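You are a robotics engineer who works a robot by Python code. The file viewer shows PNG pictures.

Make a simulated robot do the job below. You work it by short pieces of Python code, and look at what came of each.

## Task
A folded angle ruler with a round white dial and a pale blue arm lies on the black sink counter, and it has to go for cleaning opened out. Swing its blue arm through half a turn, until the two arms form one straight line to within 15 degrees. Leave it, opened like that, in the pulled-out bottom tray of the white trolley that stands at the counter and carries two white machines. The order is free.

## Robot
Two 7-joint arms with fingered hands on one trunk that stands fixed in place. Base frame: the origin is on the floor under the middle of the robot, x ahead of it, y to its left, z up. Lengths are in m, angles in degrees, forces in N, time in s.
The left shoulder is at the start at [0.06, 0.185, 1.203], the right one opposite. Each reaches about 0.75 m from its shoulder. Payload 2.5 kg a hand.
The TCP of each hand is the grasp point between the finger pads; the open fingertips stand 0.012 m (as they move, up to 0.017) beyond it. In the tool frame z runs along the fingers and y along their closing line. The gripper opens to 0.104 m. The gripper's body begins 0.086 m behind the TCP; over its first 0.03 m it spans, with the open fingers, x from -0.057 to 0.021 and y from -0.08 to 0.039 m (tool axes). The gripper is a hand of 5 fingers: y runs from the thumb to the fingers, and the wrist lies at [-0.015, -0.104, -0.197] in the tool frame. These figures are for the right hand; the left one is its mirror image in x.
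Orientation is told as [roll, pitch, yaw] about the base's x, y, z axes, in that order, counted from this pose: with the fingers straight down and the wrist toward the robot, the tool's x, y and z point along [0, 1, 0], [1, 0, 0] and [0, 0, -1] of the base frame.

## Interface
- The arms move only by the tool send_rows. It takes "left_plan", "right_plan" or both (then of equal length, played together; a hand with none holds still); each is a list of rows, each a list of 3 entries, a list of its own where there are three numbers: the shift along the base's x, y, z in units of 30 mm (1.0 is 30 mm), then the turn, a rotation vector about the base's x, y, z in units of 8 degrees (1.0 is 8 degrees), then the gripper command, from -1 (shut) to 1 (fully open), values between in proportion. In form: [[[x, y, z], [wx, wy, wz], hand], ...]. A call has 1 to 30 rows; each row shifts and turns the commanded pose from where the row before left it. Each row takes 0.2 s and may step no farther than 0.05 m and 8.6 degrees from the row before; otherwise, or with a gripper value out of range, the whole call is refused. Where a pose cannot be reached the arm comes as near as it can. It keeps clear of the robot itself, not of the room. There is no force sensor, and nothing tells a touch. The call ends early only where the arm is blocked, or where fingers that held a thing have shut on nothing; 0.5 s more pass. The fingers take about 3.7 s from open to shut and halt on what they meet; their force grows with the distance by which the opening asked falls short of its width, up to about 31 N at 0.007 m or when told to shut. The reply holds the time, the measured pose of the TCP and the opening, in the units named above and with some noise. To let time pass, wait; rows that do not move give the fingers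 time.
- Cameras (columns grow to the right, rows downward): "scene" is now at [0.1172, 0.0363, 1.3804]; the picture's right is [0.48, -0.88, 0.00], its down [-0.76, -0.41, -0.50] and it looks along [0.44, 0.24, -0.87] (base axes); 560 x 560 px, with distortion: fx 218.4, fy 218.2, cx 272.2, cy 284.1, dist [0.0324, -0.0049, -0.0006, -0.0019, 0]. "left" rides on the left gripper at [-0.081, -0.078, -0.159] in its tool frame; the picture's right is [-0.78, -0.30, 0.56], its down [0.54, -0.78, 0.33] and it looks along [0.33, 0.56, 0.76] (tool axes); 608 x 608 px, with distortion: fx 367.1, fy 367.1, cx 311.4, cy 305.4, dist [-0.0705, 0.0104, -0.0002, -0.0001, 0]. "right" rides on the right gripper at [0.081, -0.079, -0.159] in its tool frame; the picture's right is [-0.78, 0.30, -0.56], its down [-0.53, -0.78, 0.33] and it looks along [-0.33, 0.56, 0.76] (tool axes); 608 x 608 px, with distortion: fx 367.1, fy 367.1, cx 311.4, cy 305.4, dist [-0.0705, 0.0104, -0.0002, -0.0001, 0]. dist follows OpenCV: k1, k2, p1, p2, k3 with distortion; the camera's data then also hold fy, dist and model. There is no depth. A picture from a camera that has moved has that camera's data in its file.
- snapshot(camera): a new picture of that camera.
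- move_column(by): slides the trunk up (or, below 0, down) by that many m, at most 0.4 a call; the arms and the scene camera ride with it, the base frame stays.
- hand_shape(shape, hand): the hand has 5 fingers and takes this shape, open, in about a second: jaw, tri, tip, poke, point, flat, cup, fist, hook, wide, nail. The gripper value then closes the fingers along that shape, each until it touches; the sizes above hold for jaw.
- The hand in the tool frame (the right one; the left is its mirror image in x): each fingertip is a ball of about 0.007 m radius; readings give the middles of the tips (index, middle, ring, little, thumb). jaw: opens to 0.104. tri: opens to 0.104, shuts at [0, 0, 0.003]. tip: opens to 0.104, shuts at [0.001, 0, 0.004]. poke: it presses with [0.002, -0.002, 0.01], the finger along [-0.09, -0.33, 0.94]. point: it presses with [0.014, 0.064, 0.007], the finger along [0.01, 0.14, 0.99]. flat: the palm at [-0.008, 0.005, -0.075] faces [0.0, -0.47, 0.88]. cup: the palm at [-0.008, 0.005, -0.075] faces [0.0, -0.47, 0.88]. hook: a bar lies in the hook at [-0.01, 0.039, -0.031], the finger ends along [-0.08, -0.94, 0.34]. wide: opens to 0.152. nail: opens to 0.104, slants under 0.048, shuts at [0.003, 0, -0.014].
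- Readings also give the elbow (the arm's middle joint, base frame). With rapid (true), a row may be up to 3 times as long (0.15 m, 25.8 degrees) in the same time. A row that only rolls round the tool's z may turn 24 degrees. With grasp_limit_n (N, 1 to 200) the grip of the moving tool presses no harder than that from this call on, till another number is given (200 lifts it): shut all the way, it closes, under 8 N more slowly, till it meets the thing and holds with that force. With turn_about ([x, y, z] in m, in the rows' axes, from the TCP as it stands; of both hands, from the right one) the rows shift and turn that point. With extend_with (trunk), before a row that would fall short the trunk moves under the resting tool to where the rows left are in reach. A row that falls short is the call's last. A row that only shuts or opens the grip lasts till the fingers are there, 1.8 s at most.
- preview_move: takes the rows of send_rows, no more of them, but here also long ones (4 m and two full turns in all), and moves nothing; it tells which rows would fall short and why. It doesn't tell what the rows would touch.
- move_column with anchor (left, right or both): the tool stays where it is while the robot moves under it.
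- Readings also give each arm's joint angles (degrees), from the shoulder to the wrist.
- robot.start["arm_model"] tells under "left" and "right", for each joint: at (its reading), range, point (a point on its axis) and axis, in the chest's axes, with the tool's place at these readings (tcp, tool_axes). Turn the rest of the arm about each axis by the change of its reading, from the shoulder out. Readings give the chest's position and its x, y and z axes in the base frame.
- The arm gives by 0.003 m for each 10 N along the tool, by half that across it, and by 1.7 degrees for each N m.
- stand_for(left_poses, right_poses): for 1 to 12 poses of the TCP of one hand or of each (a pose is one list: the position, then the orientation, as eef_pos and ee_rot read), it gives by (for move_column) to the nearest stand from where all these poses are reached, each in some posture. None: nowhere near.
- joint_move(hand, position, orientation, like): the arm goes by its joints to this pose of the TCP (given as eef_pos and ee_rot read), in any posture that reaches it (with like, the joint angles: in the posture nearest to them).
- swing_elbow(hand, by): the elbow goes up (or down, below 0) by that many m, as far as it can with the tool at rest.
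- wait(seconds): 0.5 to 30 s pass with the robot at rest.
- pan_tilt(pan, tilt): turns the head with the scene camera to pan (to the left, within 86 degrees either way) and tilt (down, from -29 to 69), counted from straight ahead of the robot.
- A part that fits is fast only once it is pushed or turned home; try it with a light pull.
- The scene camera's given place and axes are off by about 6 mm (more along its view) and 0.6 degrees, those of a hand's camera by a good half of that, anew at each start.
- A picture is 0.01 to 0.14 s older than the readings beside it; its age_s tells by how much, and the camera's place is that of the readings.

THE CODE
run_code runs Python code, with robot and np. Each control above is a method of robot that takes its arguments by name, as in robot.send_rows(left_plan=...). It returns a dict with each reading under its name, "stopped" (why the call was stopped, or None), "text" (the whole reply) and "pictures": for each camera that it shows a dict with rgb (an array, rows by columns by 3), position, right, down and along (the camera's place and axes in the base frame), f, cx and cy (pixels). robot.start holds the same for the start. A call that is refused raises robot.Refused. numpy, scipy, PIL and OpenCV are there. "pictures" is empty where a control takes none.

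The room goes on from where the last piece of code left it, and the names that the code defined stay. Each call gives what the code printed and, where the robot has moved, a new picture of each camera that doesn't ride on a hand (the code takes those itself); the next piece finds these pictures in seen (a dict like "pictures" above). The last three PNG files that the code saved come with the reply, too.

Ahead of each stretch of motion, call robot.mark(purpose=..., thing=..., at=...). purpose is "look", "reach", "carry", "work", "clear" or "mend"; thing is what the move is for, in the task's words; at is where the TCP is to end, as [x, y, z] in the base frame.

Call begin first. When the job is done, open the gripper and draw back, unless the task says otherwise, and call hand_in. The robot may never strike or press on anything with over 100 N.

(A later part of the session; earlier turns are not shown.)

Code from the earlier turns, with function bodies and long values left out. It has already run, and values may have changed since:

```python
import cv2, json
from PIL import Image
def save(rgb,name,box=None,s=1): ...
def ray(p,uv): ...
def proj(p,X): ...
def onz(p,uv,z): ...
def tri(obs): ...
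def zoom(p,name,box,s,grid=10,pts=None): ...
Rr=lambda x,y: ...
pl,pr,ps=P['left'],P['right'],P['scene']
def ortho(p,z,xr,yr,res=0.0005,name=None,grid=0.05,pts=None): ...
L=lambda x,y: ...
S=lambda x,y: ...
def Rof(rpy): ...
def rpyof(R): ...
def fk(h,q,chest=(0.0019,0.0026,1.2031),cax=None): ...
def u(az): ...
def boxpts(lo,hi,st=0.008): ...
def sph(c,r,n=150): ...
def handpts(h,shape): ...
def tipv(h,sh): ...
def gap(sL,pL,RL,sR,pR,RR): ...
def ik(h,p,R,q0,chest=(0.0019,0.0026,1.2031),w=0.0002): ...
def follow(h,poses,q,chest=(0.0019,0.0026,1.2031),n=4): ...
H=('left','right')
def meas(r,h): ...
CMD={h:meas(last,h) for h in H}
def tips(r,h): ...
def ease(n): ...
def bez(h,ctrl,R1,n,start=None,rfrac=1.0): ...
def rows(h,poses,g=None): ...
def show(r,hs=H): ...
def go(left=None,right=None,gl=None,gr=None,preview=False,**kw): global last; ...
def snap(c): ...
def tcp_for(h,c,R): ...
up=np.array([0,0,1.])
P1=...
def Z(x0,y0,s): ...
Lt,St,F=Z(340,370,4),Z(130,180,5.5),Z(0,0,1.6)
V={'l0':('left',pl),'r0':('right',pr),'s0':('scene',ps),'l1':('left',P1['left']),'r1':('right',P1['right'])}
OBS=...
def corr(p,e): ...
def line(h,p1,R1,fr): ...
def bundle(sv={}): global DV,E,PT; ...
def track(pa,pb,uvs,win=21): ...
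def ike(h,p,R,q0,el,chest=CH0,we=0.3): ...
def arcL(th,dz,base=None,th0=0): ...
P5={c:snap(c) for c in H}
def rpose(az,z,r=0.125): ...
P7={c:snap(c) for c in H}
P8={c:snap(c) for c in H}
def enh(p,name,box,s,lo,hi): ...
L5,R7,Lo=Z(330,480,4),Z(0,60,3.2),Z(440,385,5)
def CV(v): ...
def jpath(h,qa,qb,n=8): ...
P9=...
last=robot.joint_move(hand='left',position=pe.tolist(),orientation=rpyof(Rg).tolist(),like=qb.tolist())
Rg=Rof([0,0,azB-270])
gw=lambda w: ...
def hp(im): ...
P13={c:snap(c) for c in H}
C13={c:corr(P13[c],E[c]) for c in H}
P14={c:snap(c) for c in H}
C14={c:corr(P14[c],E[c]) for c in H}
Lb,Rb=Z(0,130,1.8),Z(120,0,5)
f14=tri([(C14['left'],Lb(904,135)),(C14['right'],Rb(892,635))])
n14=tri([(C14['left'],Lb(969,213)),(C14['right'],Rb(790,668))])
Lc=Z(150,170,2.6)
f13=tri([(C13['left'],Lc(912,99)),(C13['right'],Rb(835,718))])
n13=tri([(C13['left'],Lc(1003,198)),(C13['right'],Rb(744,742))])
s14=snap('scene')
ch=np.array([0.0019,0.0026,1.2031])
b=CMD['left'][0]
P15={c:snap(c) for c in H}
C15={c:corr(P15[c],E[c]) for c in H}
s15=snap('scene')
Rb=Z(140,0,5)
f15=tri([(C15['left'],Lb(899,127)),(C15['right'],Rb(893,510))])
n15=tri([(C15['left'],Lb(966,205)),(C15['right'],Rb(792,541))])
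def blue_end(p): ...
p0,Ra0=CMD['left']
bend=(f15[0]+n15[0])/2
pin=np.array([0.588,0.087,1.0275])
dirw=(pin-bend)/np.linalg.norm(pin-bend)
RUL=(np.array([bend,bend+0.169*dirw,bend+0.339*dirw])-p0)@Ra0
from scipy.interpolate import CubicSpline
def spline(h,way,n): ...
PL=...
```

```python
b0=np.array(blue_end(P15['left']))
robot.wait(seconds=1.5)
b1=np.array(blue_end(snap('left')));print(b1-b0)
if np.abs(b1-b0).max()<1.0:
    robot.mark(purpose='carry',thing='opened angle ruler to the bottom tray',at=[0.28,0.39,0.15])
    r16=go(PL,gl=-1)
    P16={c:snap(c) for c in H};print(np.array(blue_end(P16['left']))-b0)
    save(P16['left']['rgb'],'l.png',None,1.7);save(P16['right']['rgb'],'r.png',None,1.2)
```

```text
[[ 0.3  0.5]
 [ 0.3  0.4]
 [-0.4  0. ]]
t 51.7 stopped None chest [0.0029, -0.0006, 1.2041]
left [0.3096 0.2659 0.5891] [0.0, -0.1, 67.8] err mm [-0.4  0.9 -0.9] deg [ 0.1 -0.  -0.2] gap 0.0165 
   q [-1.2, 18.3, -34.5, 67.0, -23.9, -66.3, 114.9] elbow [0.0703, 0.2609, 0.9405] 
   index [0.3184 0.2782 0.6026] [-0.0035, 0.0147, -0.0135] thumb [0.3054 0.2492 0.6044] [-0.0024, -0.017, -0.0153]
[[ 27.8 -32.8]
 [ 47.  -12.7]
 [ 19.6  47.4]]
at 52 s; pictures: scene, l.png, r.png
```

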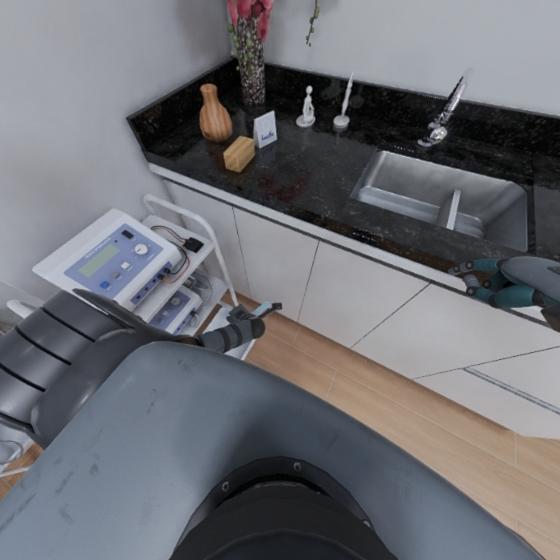

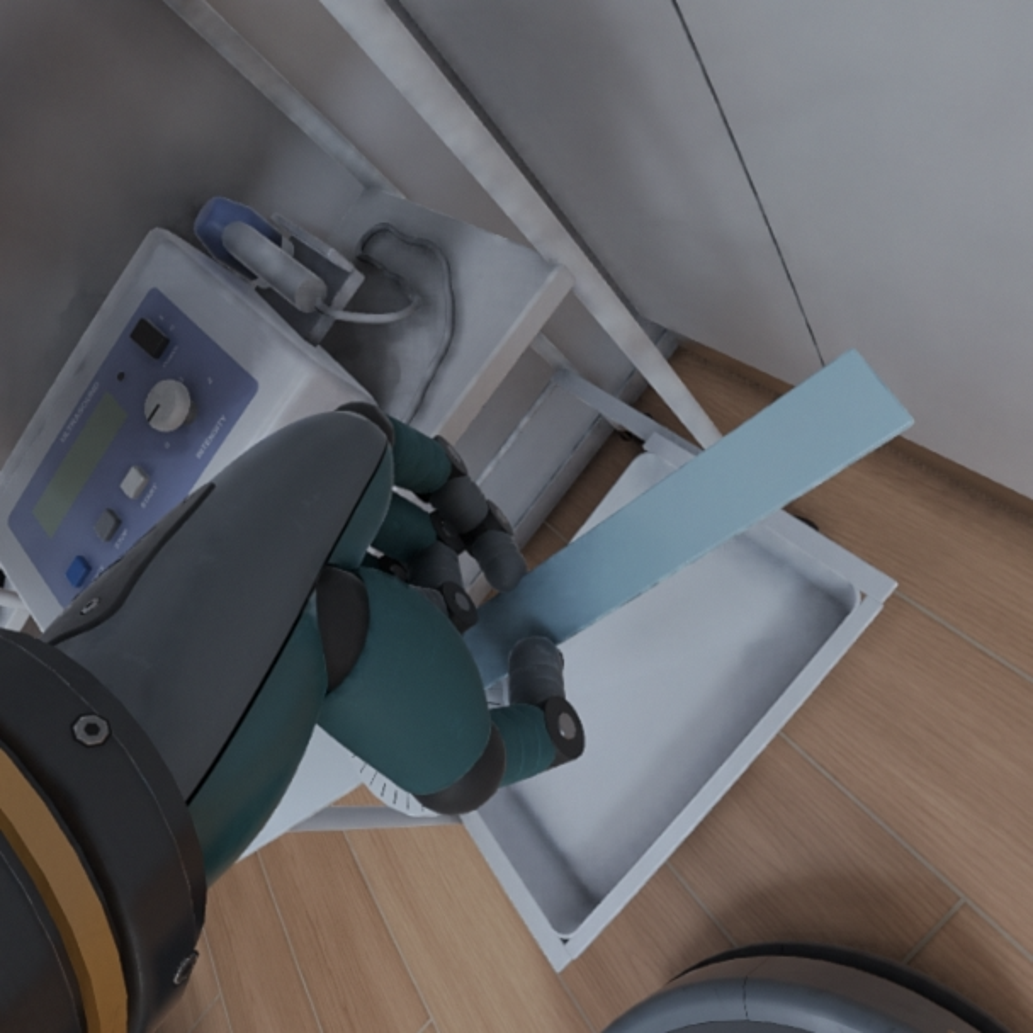

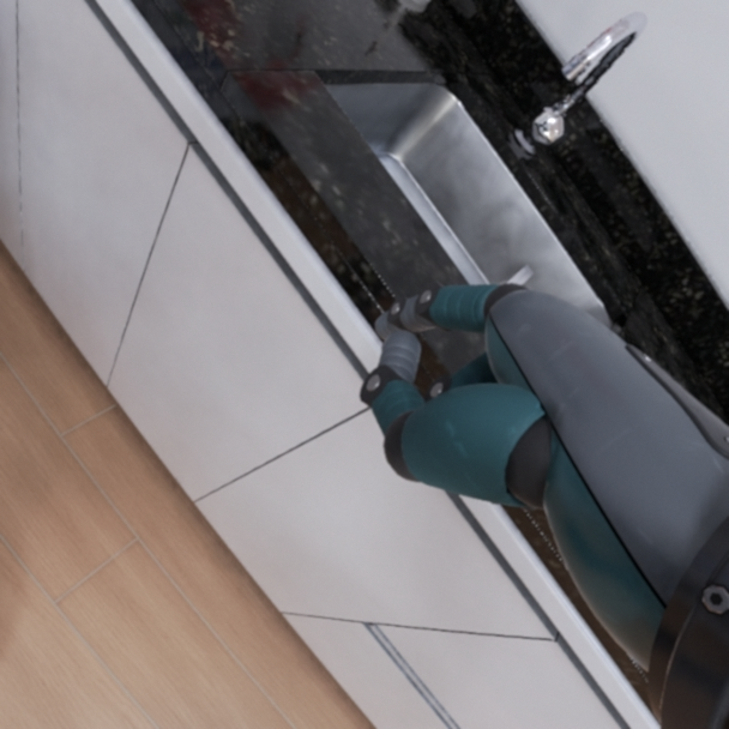

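```python
F7=Z(0,0,1.7)
V['l16']=('left',P16['left'])
OBS['traycorner']['l16']=F7(898,584);OBS['trayhole']['l16']=F7(863,597);OBS['midshelf']['l16']=F7(560,264)
OBS['railend']={'l5':L5(282,411),'l16':F7(656,433)}
bundle({'l2':0.003,'r2':0.003,'l5':0.001})
zr=PT['traycorner'][2]
ortho(CV('l16'),zr,(-0.05,0.55),(0.15,0.65),0.0006,'o.png');
enh(P16['left'],'l.png',(250,240,550,590),3.2,50,190)
col=[[0.13+dx,-0.445+dy,z] for z in(0,0.2,0.4,0.6,0.7,0.8,0.9,1.0,1.1) for dx,dy in((0,0),(-0.07,-0.07))]
print(proj(CV('r0'),col).round().tolist());print(proj(CV('s0'),col).round().tolist())
zoom(pr,'r.png',(0,0,608,608),1.3,50,pts=proj(CV('r0'),col))
```

```text
rms 0.2267828836896885 {'left': array([ 0.    ,  0.0004, -0.0055, -0.0014, -0.0029,  0.0036]), 'right': array([-0.0006, -0.0002,  0.0027, -0.0004, -0.0005,  0.0005]), 'scene': array([ 0.0002,  0.0042, -0.0146, -0.0081, -0.0041, -0.0028])}
{'l0': array([ 0.0004, -0.0002, -0.    ,  0.0016,  0.0014,  0.0005]), 'r0': array([ 0.0001, -0.0001,  0.    , -0.0001,  0.0004,  0.0003]), 's0': array([-0.0002, -0.0001,  0.    , -0.0005, -0.0003, -0.0002]), 'l1': array([-0.0001,  0.0004,  0.0001, -0.0011, -0.0009,  0.0009]), 'r1': array([-0.0001, -0.0001, -0.0003, -0.0014, -0.0011, -0.0013]), 'l2': array([-0.0014, -0.    , -0.0017, -0.0004, -0.0034, -0.0037]), 'r2': array([ 0.0003,  0.0002, -0.0015, -0.0046,  0.0003,  0.0021]), 'l5': array([-0.0006,  0.0002,  0.0004, -0.001 , -0.0035, -0.0016]), 'r7': array([0.0001, 0.0001, 0.0002, 0.0016, 0.0007, 0.001 ]), 'l16': array([ 0.0001, -0.0001,  0.    , -0.0004,  0.0003,  0.0001])}
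rivet [0.5942 0.1415 0.9829] [0.5946 0.1428 0.9842]
90 [0.5713 0.143  0.9775] [0.5718 0.1443 0.9791]
180 [0.5927 0.1185 0.9775] [0.5938 0.1197 0.9774]
270 [0.6169 0.1396 0.9774] [0.6175 0.1408 0.9779]
t90 [0.5604 0.1438 0.9776] [0.5611 0.1452 0.9781]
t180 [0.5921 0.1077 0.9772] [0.5933 0.1085 0.9773]
t120 [0.5641 0.1266 0.9773] [0.5648 0.1276 0.9778]
bc1 [0.6057 0.133  0.9803] [0.6065 0.1343 0.9806]
bc2 [0.5818 0.1347 0.9805] [0.5827 0.136  0.9808]
bend_far [0.6177 0.3105 0.9817] [0.6172 0.3098 0.9849]
bend_near [0.5936 0.311  0.9822] [0.5929 0.3119 0.9838]
wend_near [0.5897 0.312  0.9776] [0.5887 0.3128 0.979 ]
fighead [0.9873 0.37   1.0652] [0.9923 0.3707 1.0629]
traycorner [0.4369 0.2696 0.2388] [0.4361 0.2634 0.2725]
midshelf [0.4412 0.4398 0.5314] [0.4442 0.4349 0.5375]
knob [0.2712 0.5329 0.9119] [0.2769 0.5184 0.9266]
plug [0.2712 0.4806 0.842 ] [0.2774 0.4689 0.8589]
trayhole [0.4146 0.2834 0.2371] [0.4148 0.2806 0.2435]
railend [0.4385 0.5443 0.2205] [0.4344 0.5179 0.2579]
[[166.0, 635.0], [177.0, 668.0], [186.0, 664.0], [199.0, 704.0], [215.0, 706.0], [231.0, 754.0], [258.0, 769.0], [278.0, 831.0], [289.0, 814.0], [313.0, 892.0], [331.0, 880.0], [362.0, 991.0], [395.0, 995.0], [448.0, 1214.0], [529.0, 1313.0], [729.0, 2082.0], [1305.0, 3389.0], [3441.0, 9849.0]]
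[[359.0, 459.0], [369.0, 485.0], [375.0, 468.0], [388.0, 500.0], [399.0, 482.0], [417.0, 523.0], [438.0, 505.0], [466.0, 561.0], [468.0, 522.0], [504.0, 591.0], [510.0, 546.0], [558.0, 632.0], [575.0, 583.0], [634.0, 686.0], [672.0, 634.0], [637.0, 651.0], [631.0, 558.0], [-3794.0, -3328.0]]
at 52 s; pictures: o.png, l.png, r.png
```

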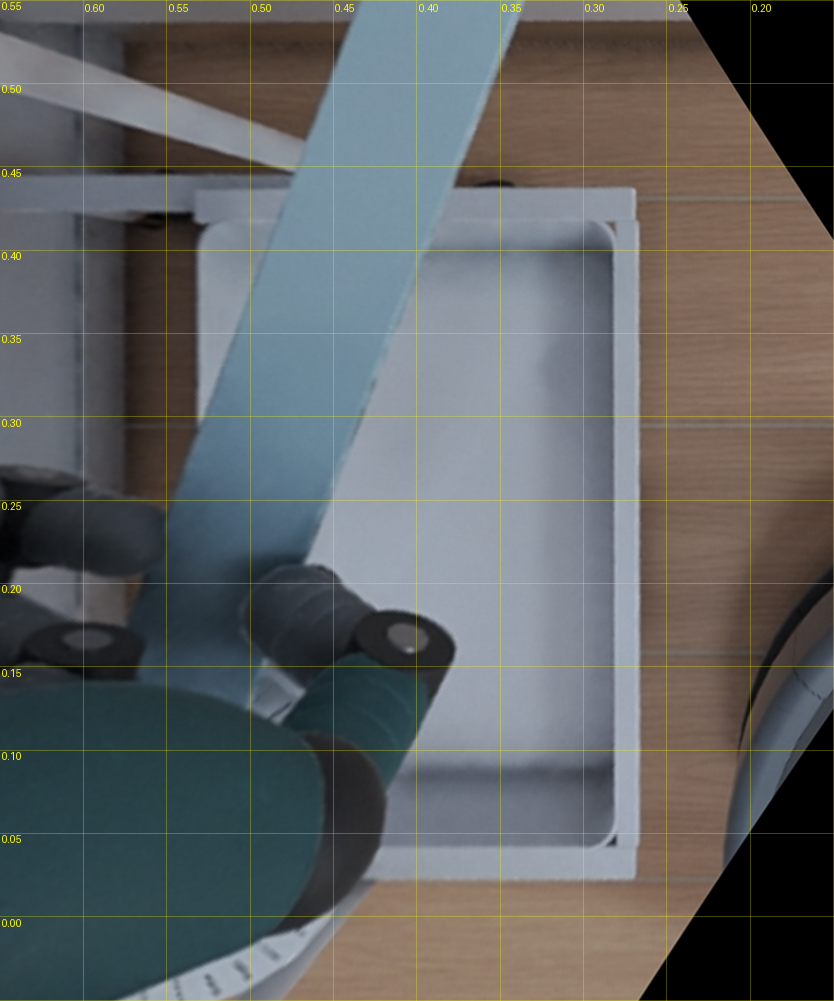

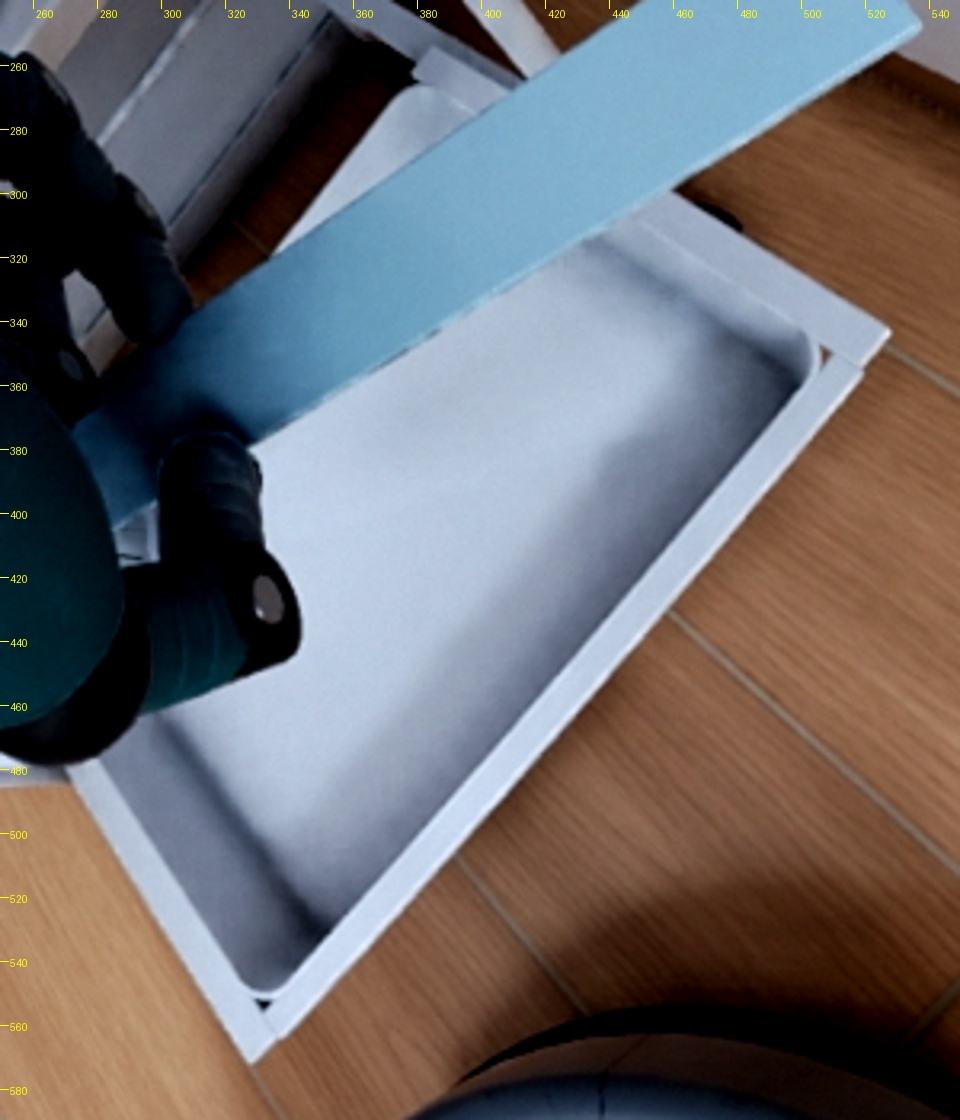

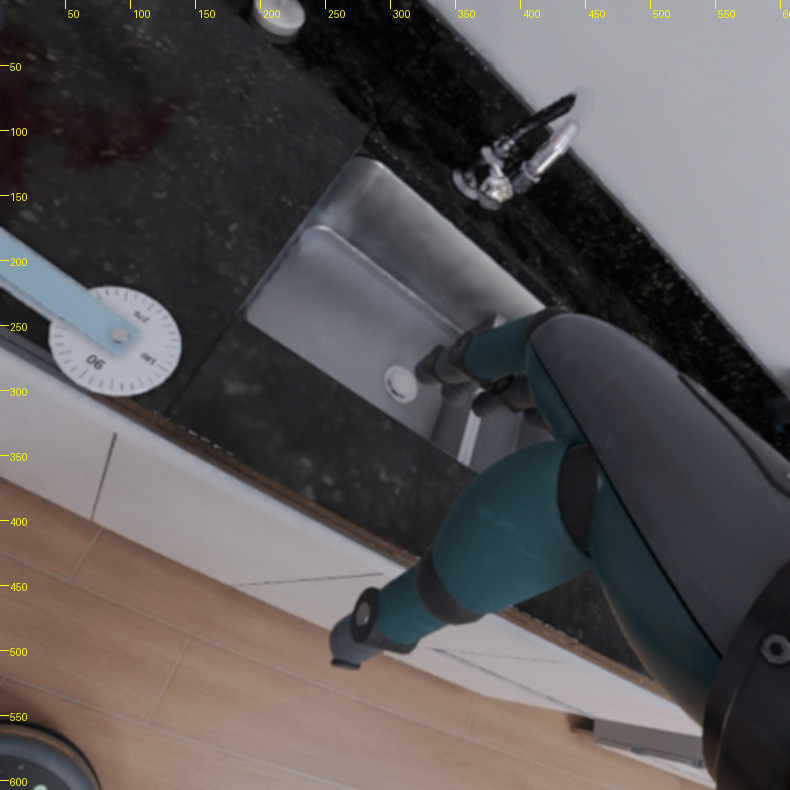

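```python
ims=[]
for p in (ps,pr,P1['left'],P5['left'],P9['left'],P7['right'],P8['right'],P9['right'],P15['left']):
    ims.append(ortho(p,0.0,(-0.4,0.7),(-1.1,0.2),0.004))
Image.fromarray(np.vstack([np.hstack(ims[i:i+3]) for i in(0,3,6)])).save('o.png')
ortho(P9['right'],0.0,(-0.4,0.7),(-1.1,0.2),0.002,'r.png',0.1);
```

```text
at 52 s; pictures: o.png, r.png
```

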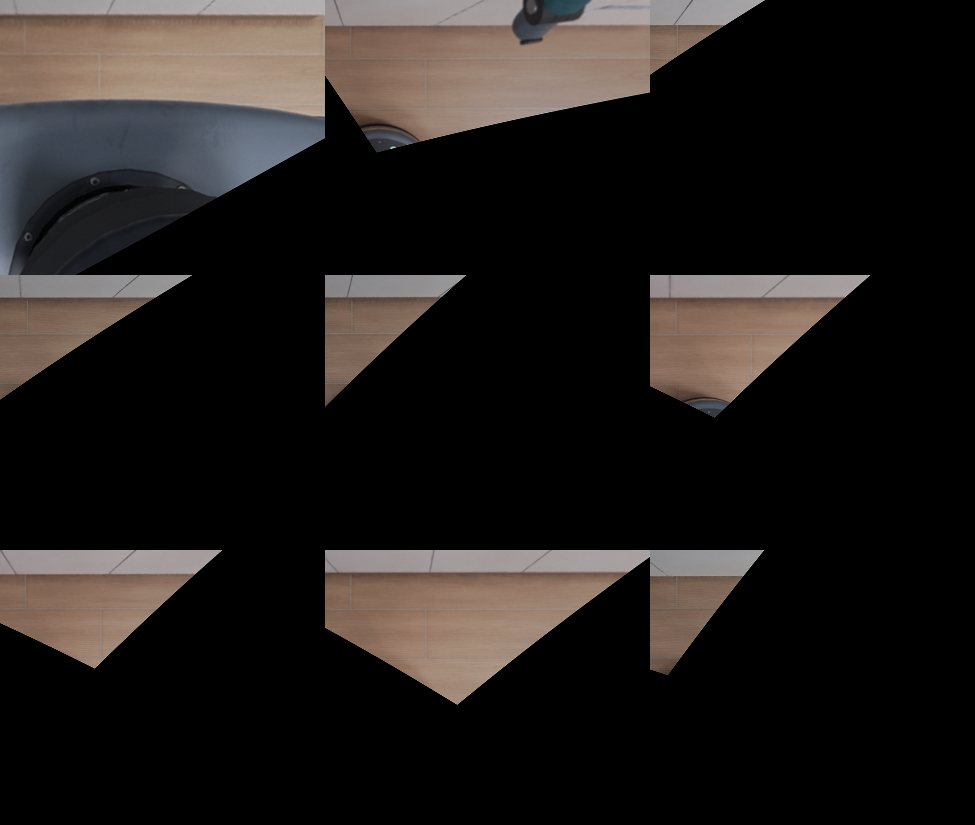

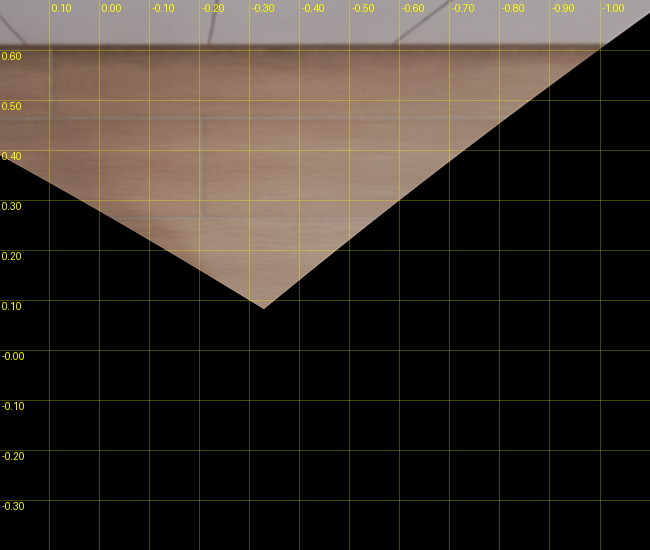

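```python
Rt=Rof([0,0,65]); ctr=np.array([0.2295,0.407,0.0]); pt=ctr-Rt@RUL[1]*[1,1,0]
robot.mark(purpose='carry',thing='opened angle ruler to the bottom tray',at=[pt[0],pt[1],0.15])
def column(by):
    global last
    z0=last['chest position'][2];last=robot.move_column(by=by)
    for h in H: CMD[h]=(CMD[h][0]+by*up,CMD[h][1])
    show(last);print('chest moved',last['chest position'][2]-z0)
    if last['stopped']: print(last['text'])
    return last
def bluetip(p):
    im=p['rgb'].astype(float);m=((im[...,1]-im[...,0])>0.10*im[...,1])&((im[...,2]-im[...,0])>0.16*im[...,2])&(im[...,1]>60)
    m[:, :380]=0;m[:120]=0;m[380:]=0
    m=cv2.morphologyEx(m.astype(np.uint8),cv2.MORPH_OPEN,np.ones((3,3)));n,lab,st,_=cv2.connectedComponentsWithStats(m)
    v,u_=np.nonzero(lab==1+np.argmax(st[1:,4]));return np.array([u_.max(),v.min()])
bt0=bluetip(P16['left']);print(bluetip(P15['left']),bt0)
r17=column(-0.275)
P17=snap('left');print(bluetip(P17))
if not r17['stopped'] and np.abs(bluetip(P17)-bt0).max()<6 and np.linalg.norm(meas(r17,'left')[0]-CMD['left'][0])<0.006:
    pt[2]=CMD['left'][0][2]
    r18=go(bez('left',[pt],Rt,9),gl=-1)
P18=snap('left');print(bluetip(P18));save(P18['rgb'],'l.png',None,1.7)
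```

```text
[536 201] [536 206]
t 55.6 stopped None chest [0.0031, -0.0002, 0.929]
left [0.3087 0.2656 0.3144] [0.0, 0.0, 67.8] err mm [-1.3  0.6 -0.6] deg [ 0.   0.  -0.2] gap 0.0165 
   q [-1.1, 18.3, -34.6, 66.9, -23.9, -66.3, 114.9] elbow [0.0714, 0.2589, 0.6681] 
   index [0.3175 0.2779 0.3279] [-0.0035, 0.0147, -0.0135] thumb [0.3045 0.249  0.3297] [-0.0024, -0.017, -0.0153]
right [ 0.4011 -0.1915  0.7757] [0.2, -2.8, 25.2] err mm [ 1.1 -1.5  0.7] deg [0.1 0.3 0.2] gap 0.0 
   q [80.4, 77.6, -69.5, 131.0, -103.9, 64.6, -148.8] elbow [0.1382, -0.4451, 0.9223] 
   index [ 0.4507 -0.1533  0.7784] [0.0135, 0.0612, 0.0003] thumb [ 0.4194 -0.1627  0.8041] [0.0184, 0.0302, -0.0269]
chest moved -0.2750999999999999
[535 207]
t 58.1 stopped None chest [0.0007, 0.0009, 0.9278]
left [0.2763 0.3888 0.3138] [-0.1, 0.1, 64.8] err mm [-1.2  1.4 -1.2] deg [-0.1 -0.  -0.2] gap 0.0165 
   q [-7.9, 34.3, -30.2, 67.1, -15.4, -50.0, 112.3] elbow [0.0453, 0.3258, 0.6999] 
   index [0.2857 0.4006 0.3273] [-0.0035, 0.0147, -0.0135] thumb [0.2715 0.3723 0.3293] [-0.0027, -0.017, -0.0155]
[536 203]
at 58 s; pictures: scene, l.png
```

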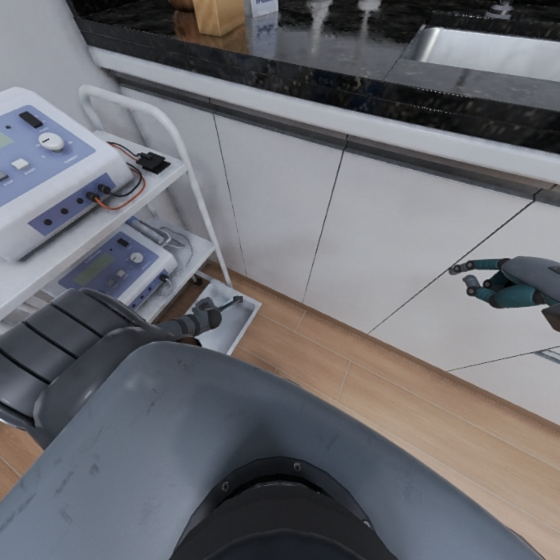

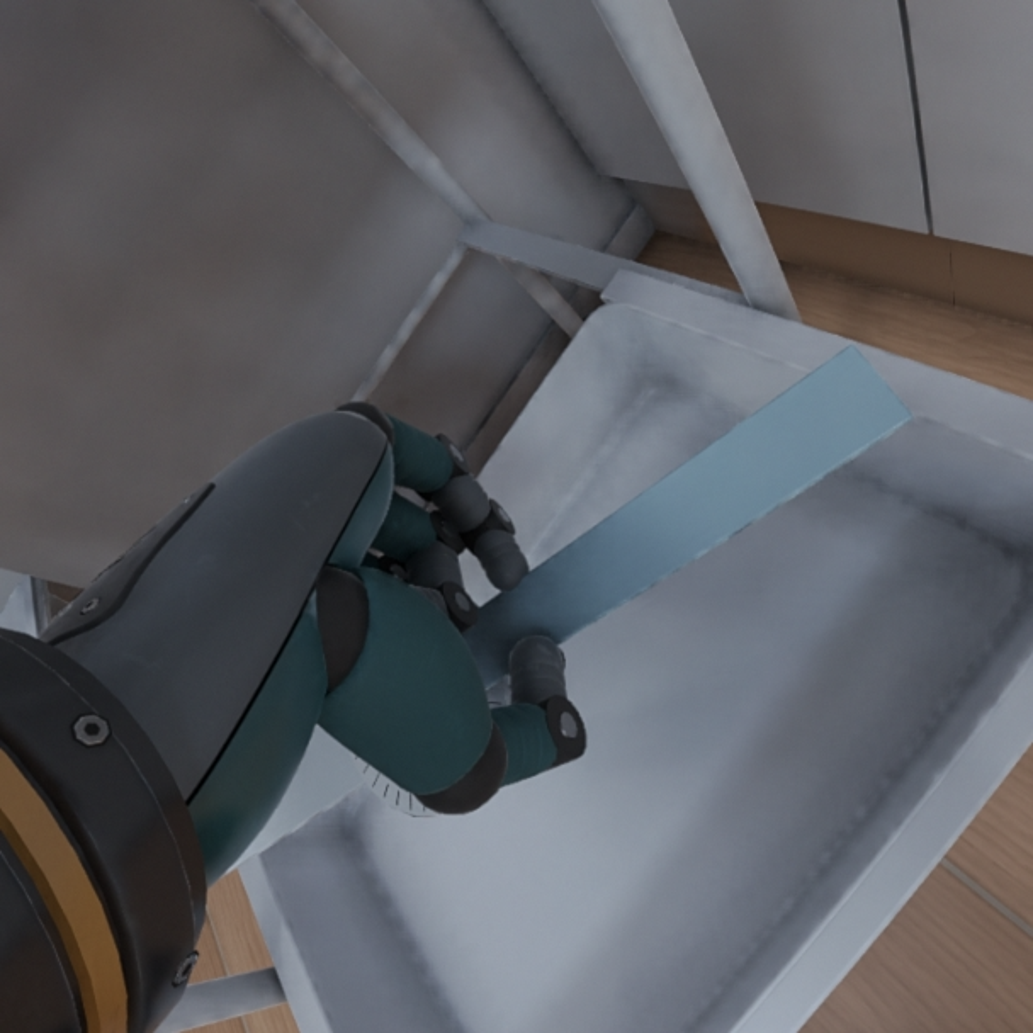

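```python
C18=corr(P18,E['left']);p,R=meas(last,'left')
ends=RUL@R.T+p;print(ends,C18['position'])
fp=[e+s*0.016*R[:,1] for e in ends for s in(-1,1)]
q=dict(C18);q['rgb']=np.clip((P18['rgb'].astype(float)-60)*255/110,0,255).astype(np.uint8)
ortho(q,0.238,(0.0,0.48),(0.24,0.58),0.0005,'o.png',pts=fp);
ortho(q,0.152,(0.0,0.48),(0.24,0.58),0.0005,'l.png',pts=fp);
ortho(q,0.317,(0.0,0.48),(0.24,0.58),0.0005,'r.png',pts=fp);
```

```text
[[0.3818 0.3387 0.3319]
 [0.2283 0.4086 0.3211]
 [0.074  0.479  0.3103]] [0.3161 0.2801 0.4766]
at 58 s; pictures: o.png, l.png, r.png
```

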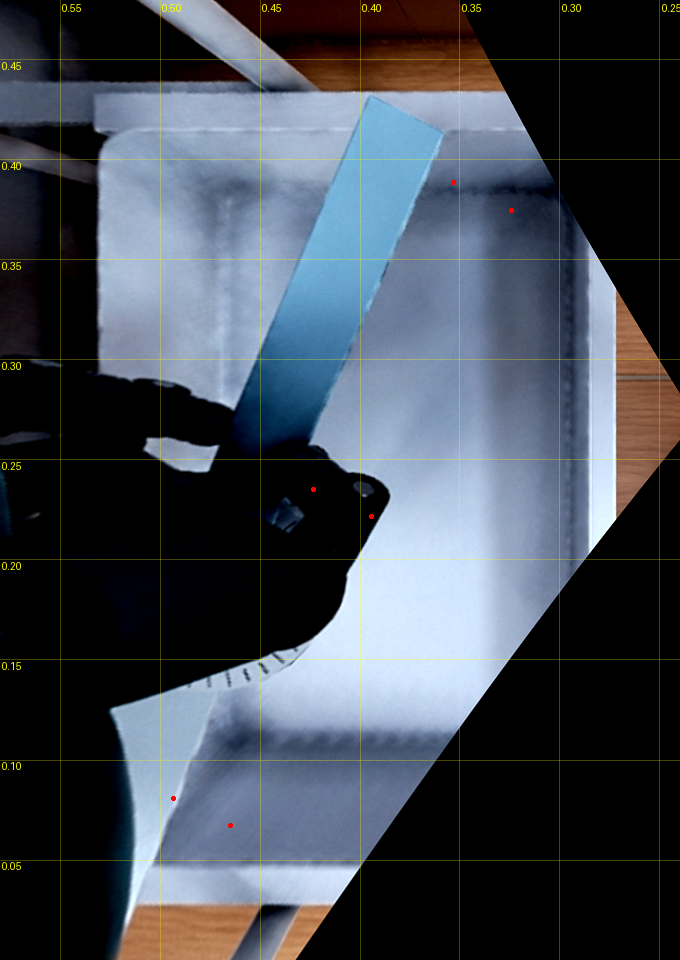

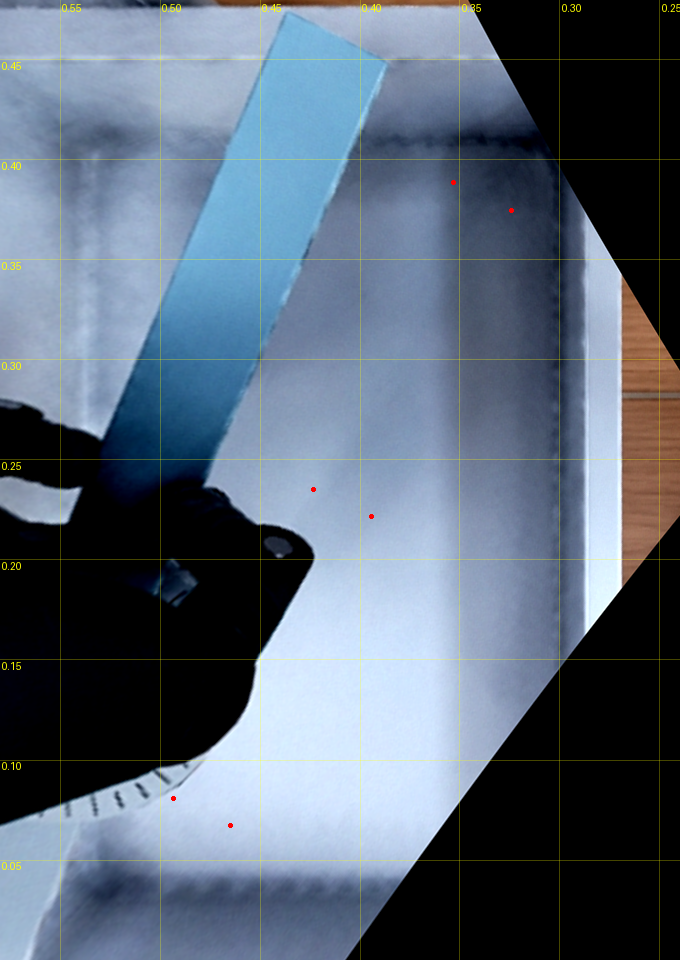

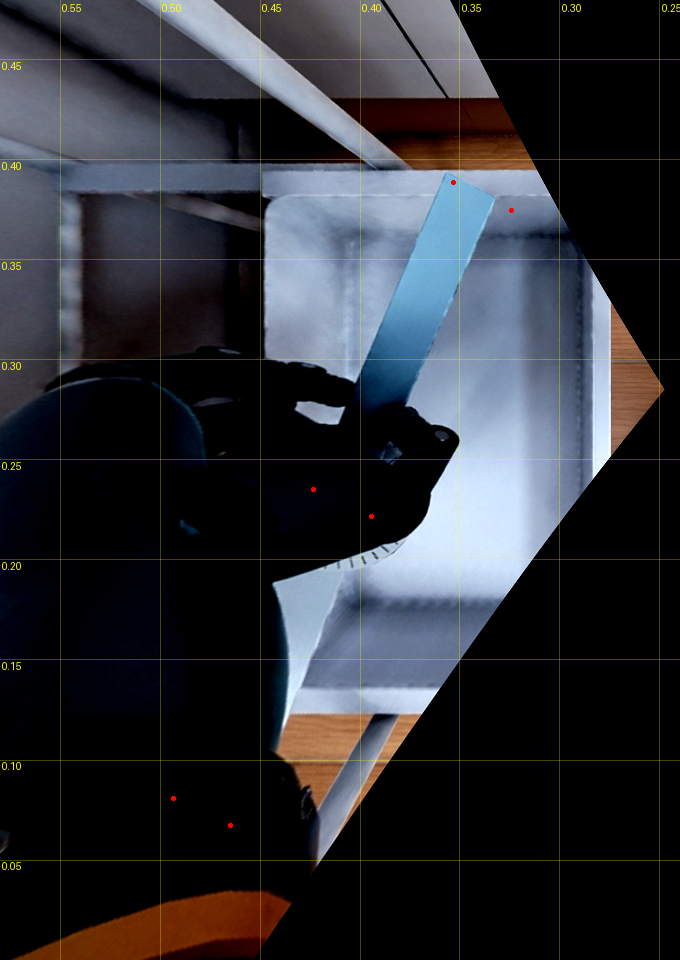

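```python
robot.mark(purpose='carry',thing='opened angle ruler into the bottom tray',at=[pt[0],pt[1],0.165])
r19=column(-0.118)
P19=snap('left');print(bluetip(P19));enh(P19,'l.png',(0,0,608,608),1.7,20,190)
C19=corr(P19,E['left']);print(C19['position'])
q=dict(C19);q['rgb']=np.clip((P19['rgb'].astype(float)-60)*255/110,0,255).astype(np.uint8)
a=ortho(q,0.168,(0.0,0.48),(0.24,0.58),0.0005,'o.png',0.02);
zoom(snap('scene'),'s.png',(100,220,290,380),5,20)
```

```text
t 60.1 stopped None chest [0.0003, -0.0003, 0.8104]
left [0.2774 0.3887 0.1967] [0.0, 0.1, 64.8] err mm [-0.1  1.3 -0.3] deg [-0.1  0.  -0.2] gap 0.0165 
   q [-7.8, 34.0, -29.9, 67.0, -15.5, -50.1, 112.1] elbow [0.0479, 0.3284, 0.5805] 
   index [0.2868 0.4005 0.2102] [-0.0035, 0.0147, -0.0135] thumb [0.2726 0.3722 0.2122] [-0.0027, -0.017, -0.0155]
right [ 0.4    -0.1915  0.6568] [0.1, -2.8, 25.2] err mm [ 0.  -1.5 -0.2] deg [0.  0.2 0.2] gap 0.0 
   q [80.0, 77.6, -69.2, 131.2, -104.0, 64.6, -148.7] elbow [0.1352, -0.4433, 0.805] 
   index [ 0.4496 -0.1533  0.6595] [0.0135, 0.0612, 0.0003] thumb [ 0.4183 -0.1626  0.6852] [0.0184, 0.0302, -0.0269]
chest moved -0.11739999999999995
[537 202]
[0.3183 0.2792 0.3588]
at 60 s; pictures: scene, l.png, o.png, s.png
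```

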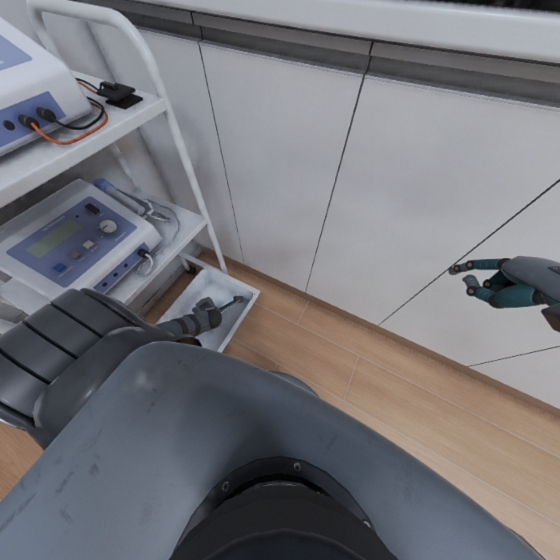

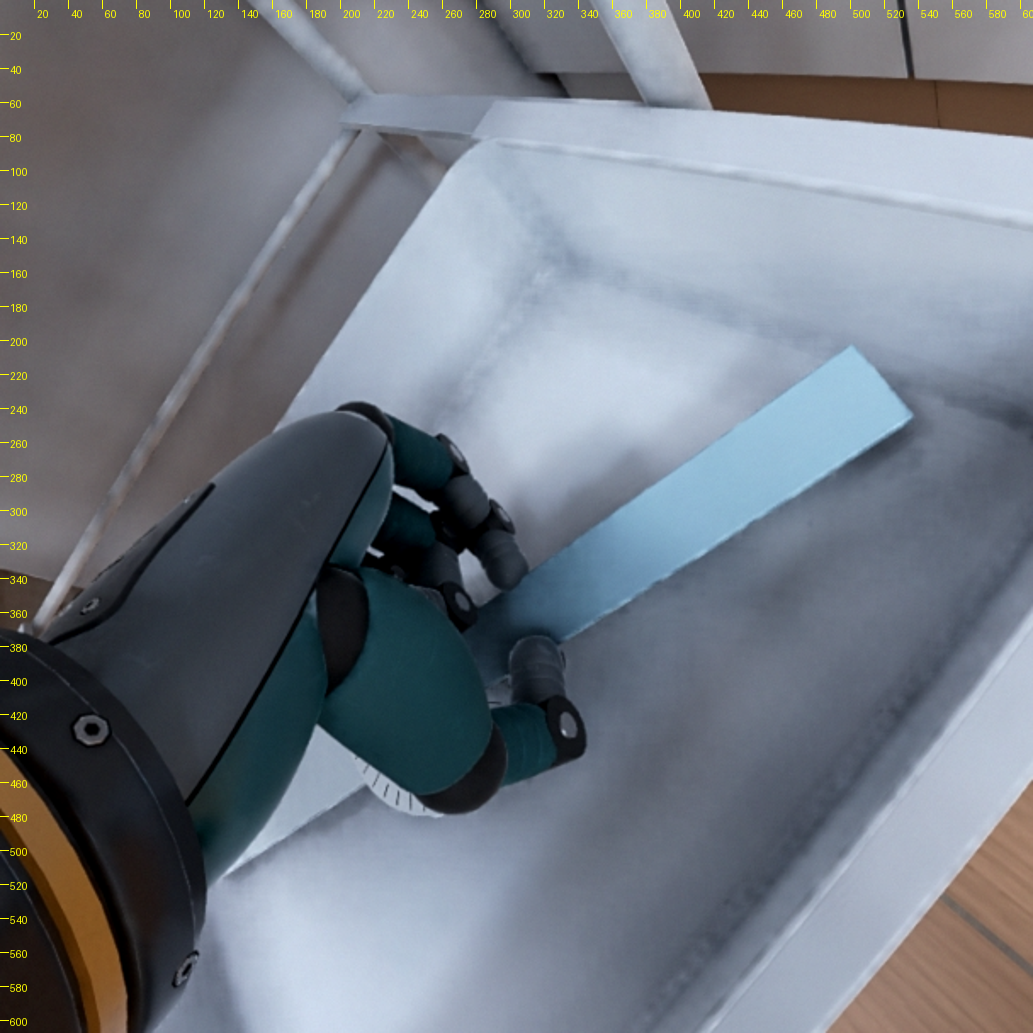

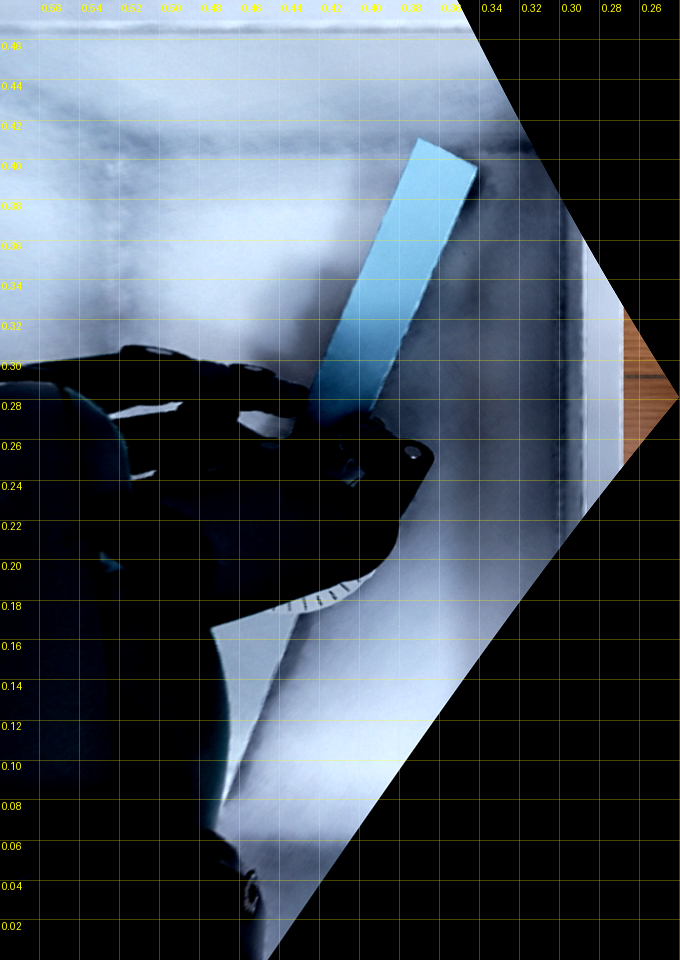

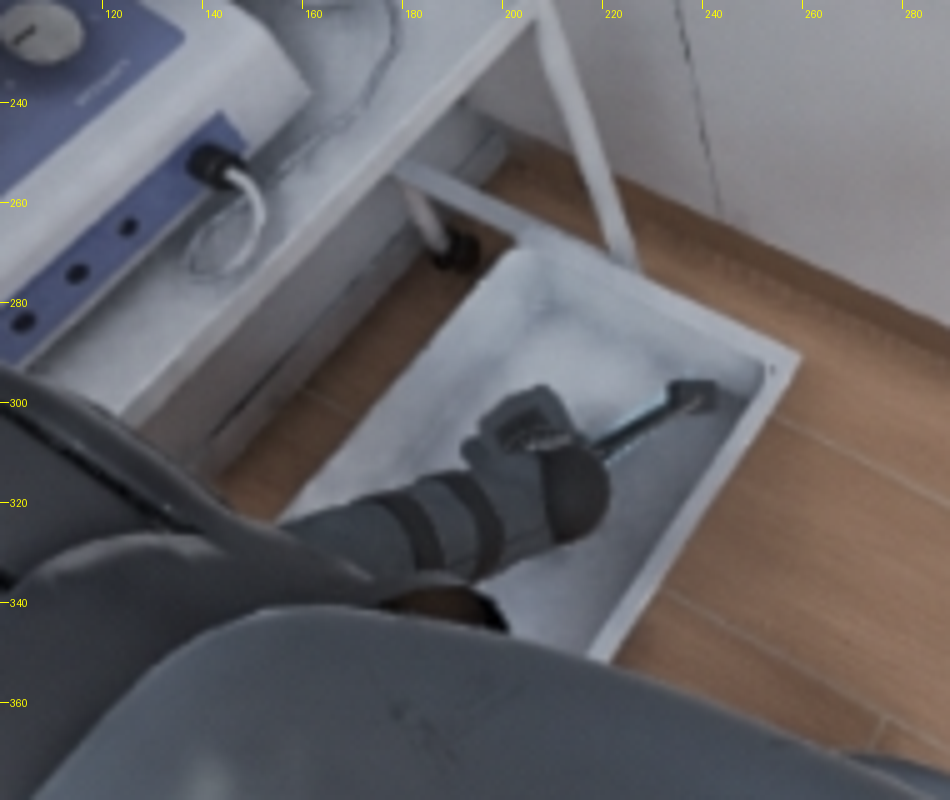

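```python
p1=CMD['left'][0].copy();p1[2]=0.172
robot.mark(purpose='carry',thing='opened angle ruler into the bottom tray',at=[pt[0],pt[1],0.165])
r20=go(line('left',p1,Rt,ease(6)),gl=-1)
P20=snap('left');print(bluetip(P20));enh(P20,'l.png',(0,0,608,608),1.7,20,190)
def strip(ps_,box,s,name,lo=20,hi=190):
    ims=[]
    for p in ps_:
        enh(p,'_t.jpg',box,s,lo,hi);ims.append(np.array(Image.open('_t.jpg')))
    Image.fromarray(np.vstack([np.hstack(ims[:2]),np.hstack(ims[2:])])).save(name)
strip([P13,P14,P19,P20],(100,410,280,540),3.2,'o.png')
```

```text
t 61.5 stopped None chest [0.0004, -0.0004, 0.8104]
left [0.278  0.388  0.1715] [0.1, 0.1, 64.8] err mm [ 0.5  0.6 -0.5] deg [-0.   0.1 -0.2] gap 0.0165 
   q [-3.9, 29.6, -30.8, 55.7, -19.6, -44.2, 114.4] elbow [0.0632, 0.3089, 0.5724] 
   index [0.2868 0.4009 0.1848] [-0.0024, 0.0154, -0.0133] thumb [0.2732 0.3715 0.187 ] [-0.0027, -0.017, -0.0155]
[538 209]
Traceback (most recent call last):
  File "code50", line 11, in <module>
    strip([P13,P14,P19,P20],(100,410,280,540),3.2,'o.png')
    ~~~~~^^^^^^^^^^^^^^^^^^^^^^^^^^^^^^^^^^^^^^^^^^^^^^^^^
  File "code50", line 9, in strip
    enh(p,'_t.jpg',box,s,lo,hi);ims.append(np.array(Image.open('_t.jpg')))
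    ~~~^^^^^^^^^^^^^^^^^^^^^^^^
  File "code28", line 5, in enh
    q=dict(p);q['rgb']=np.clip((p['rgb'].astype(float)-lo)*255/(hi-lo),0,255).astype(np.uint8);zoom(q,name,box,s,20)
                                ~^^^^^^^
KeyError: 'rgb'
at 62 s; pictures: scene, l.png
```

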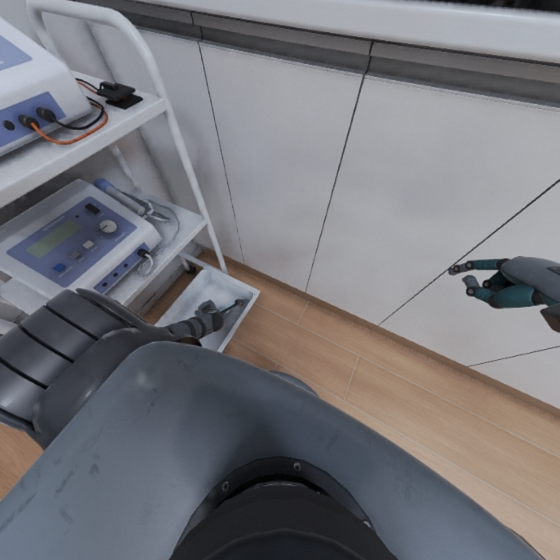

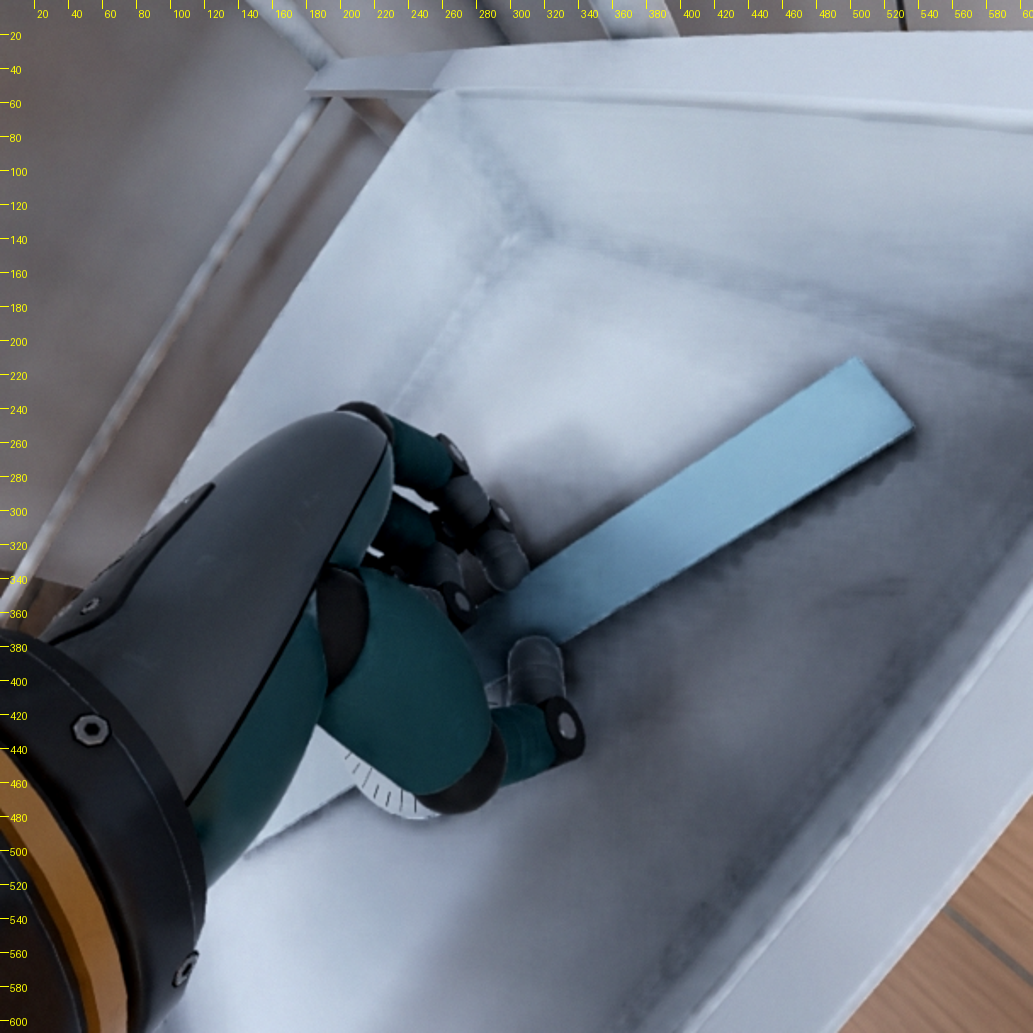

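```python
strip([P13['left'],P14['left'],P19,P20],(170,425,280,500),5,'o.png')
strip([P13['left'],P14['left'],P19,P20],(470,190,550,265),6,'l.png')
```

```text
at 62 s; pictures: o.png, l.png
```

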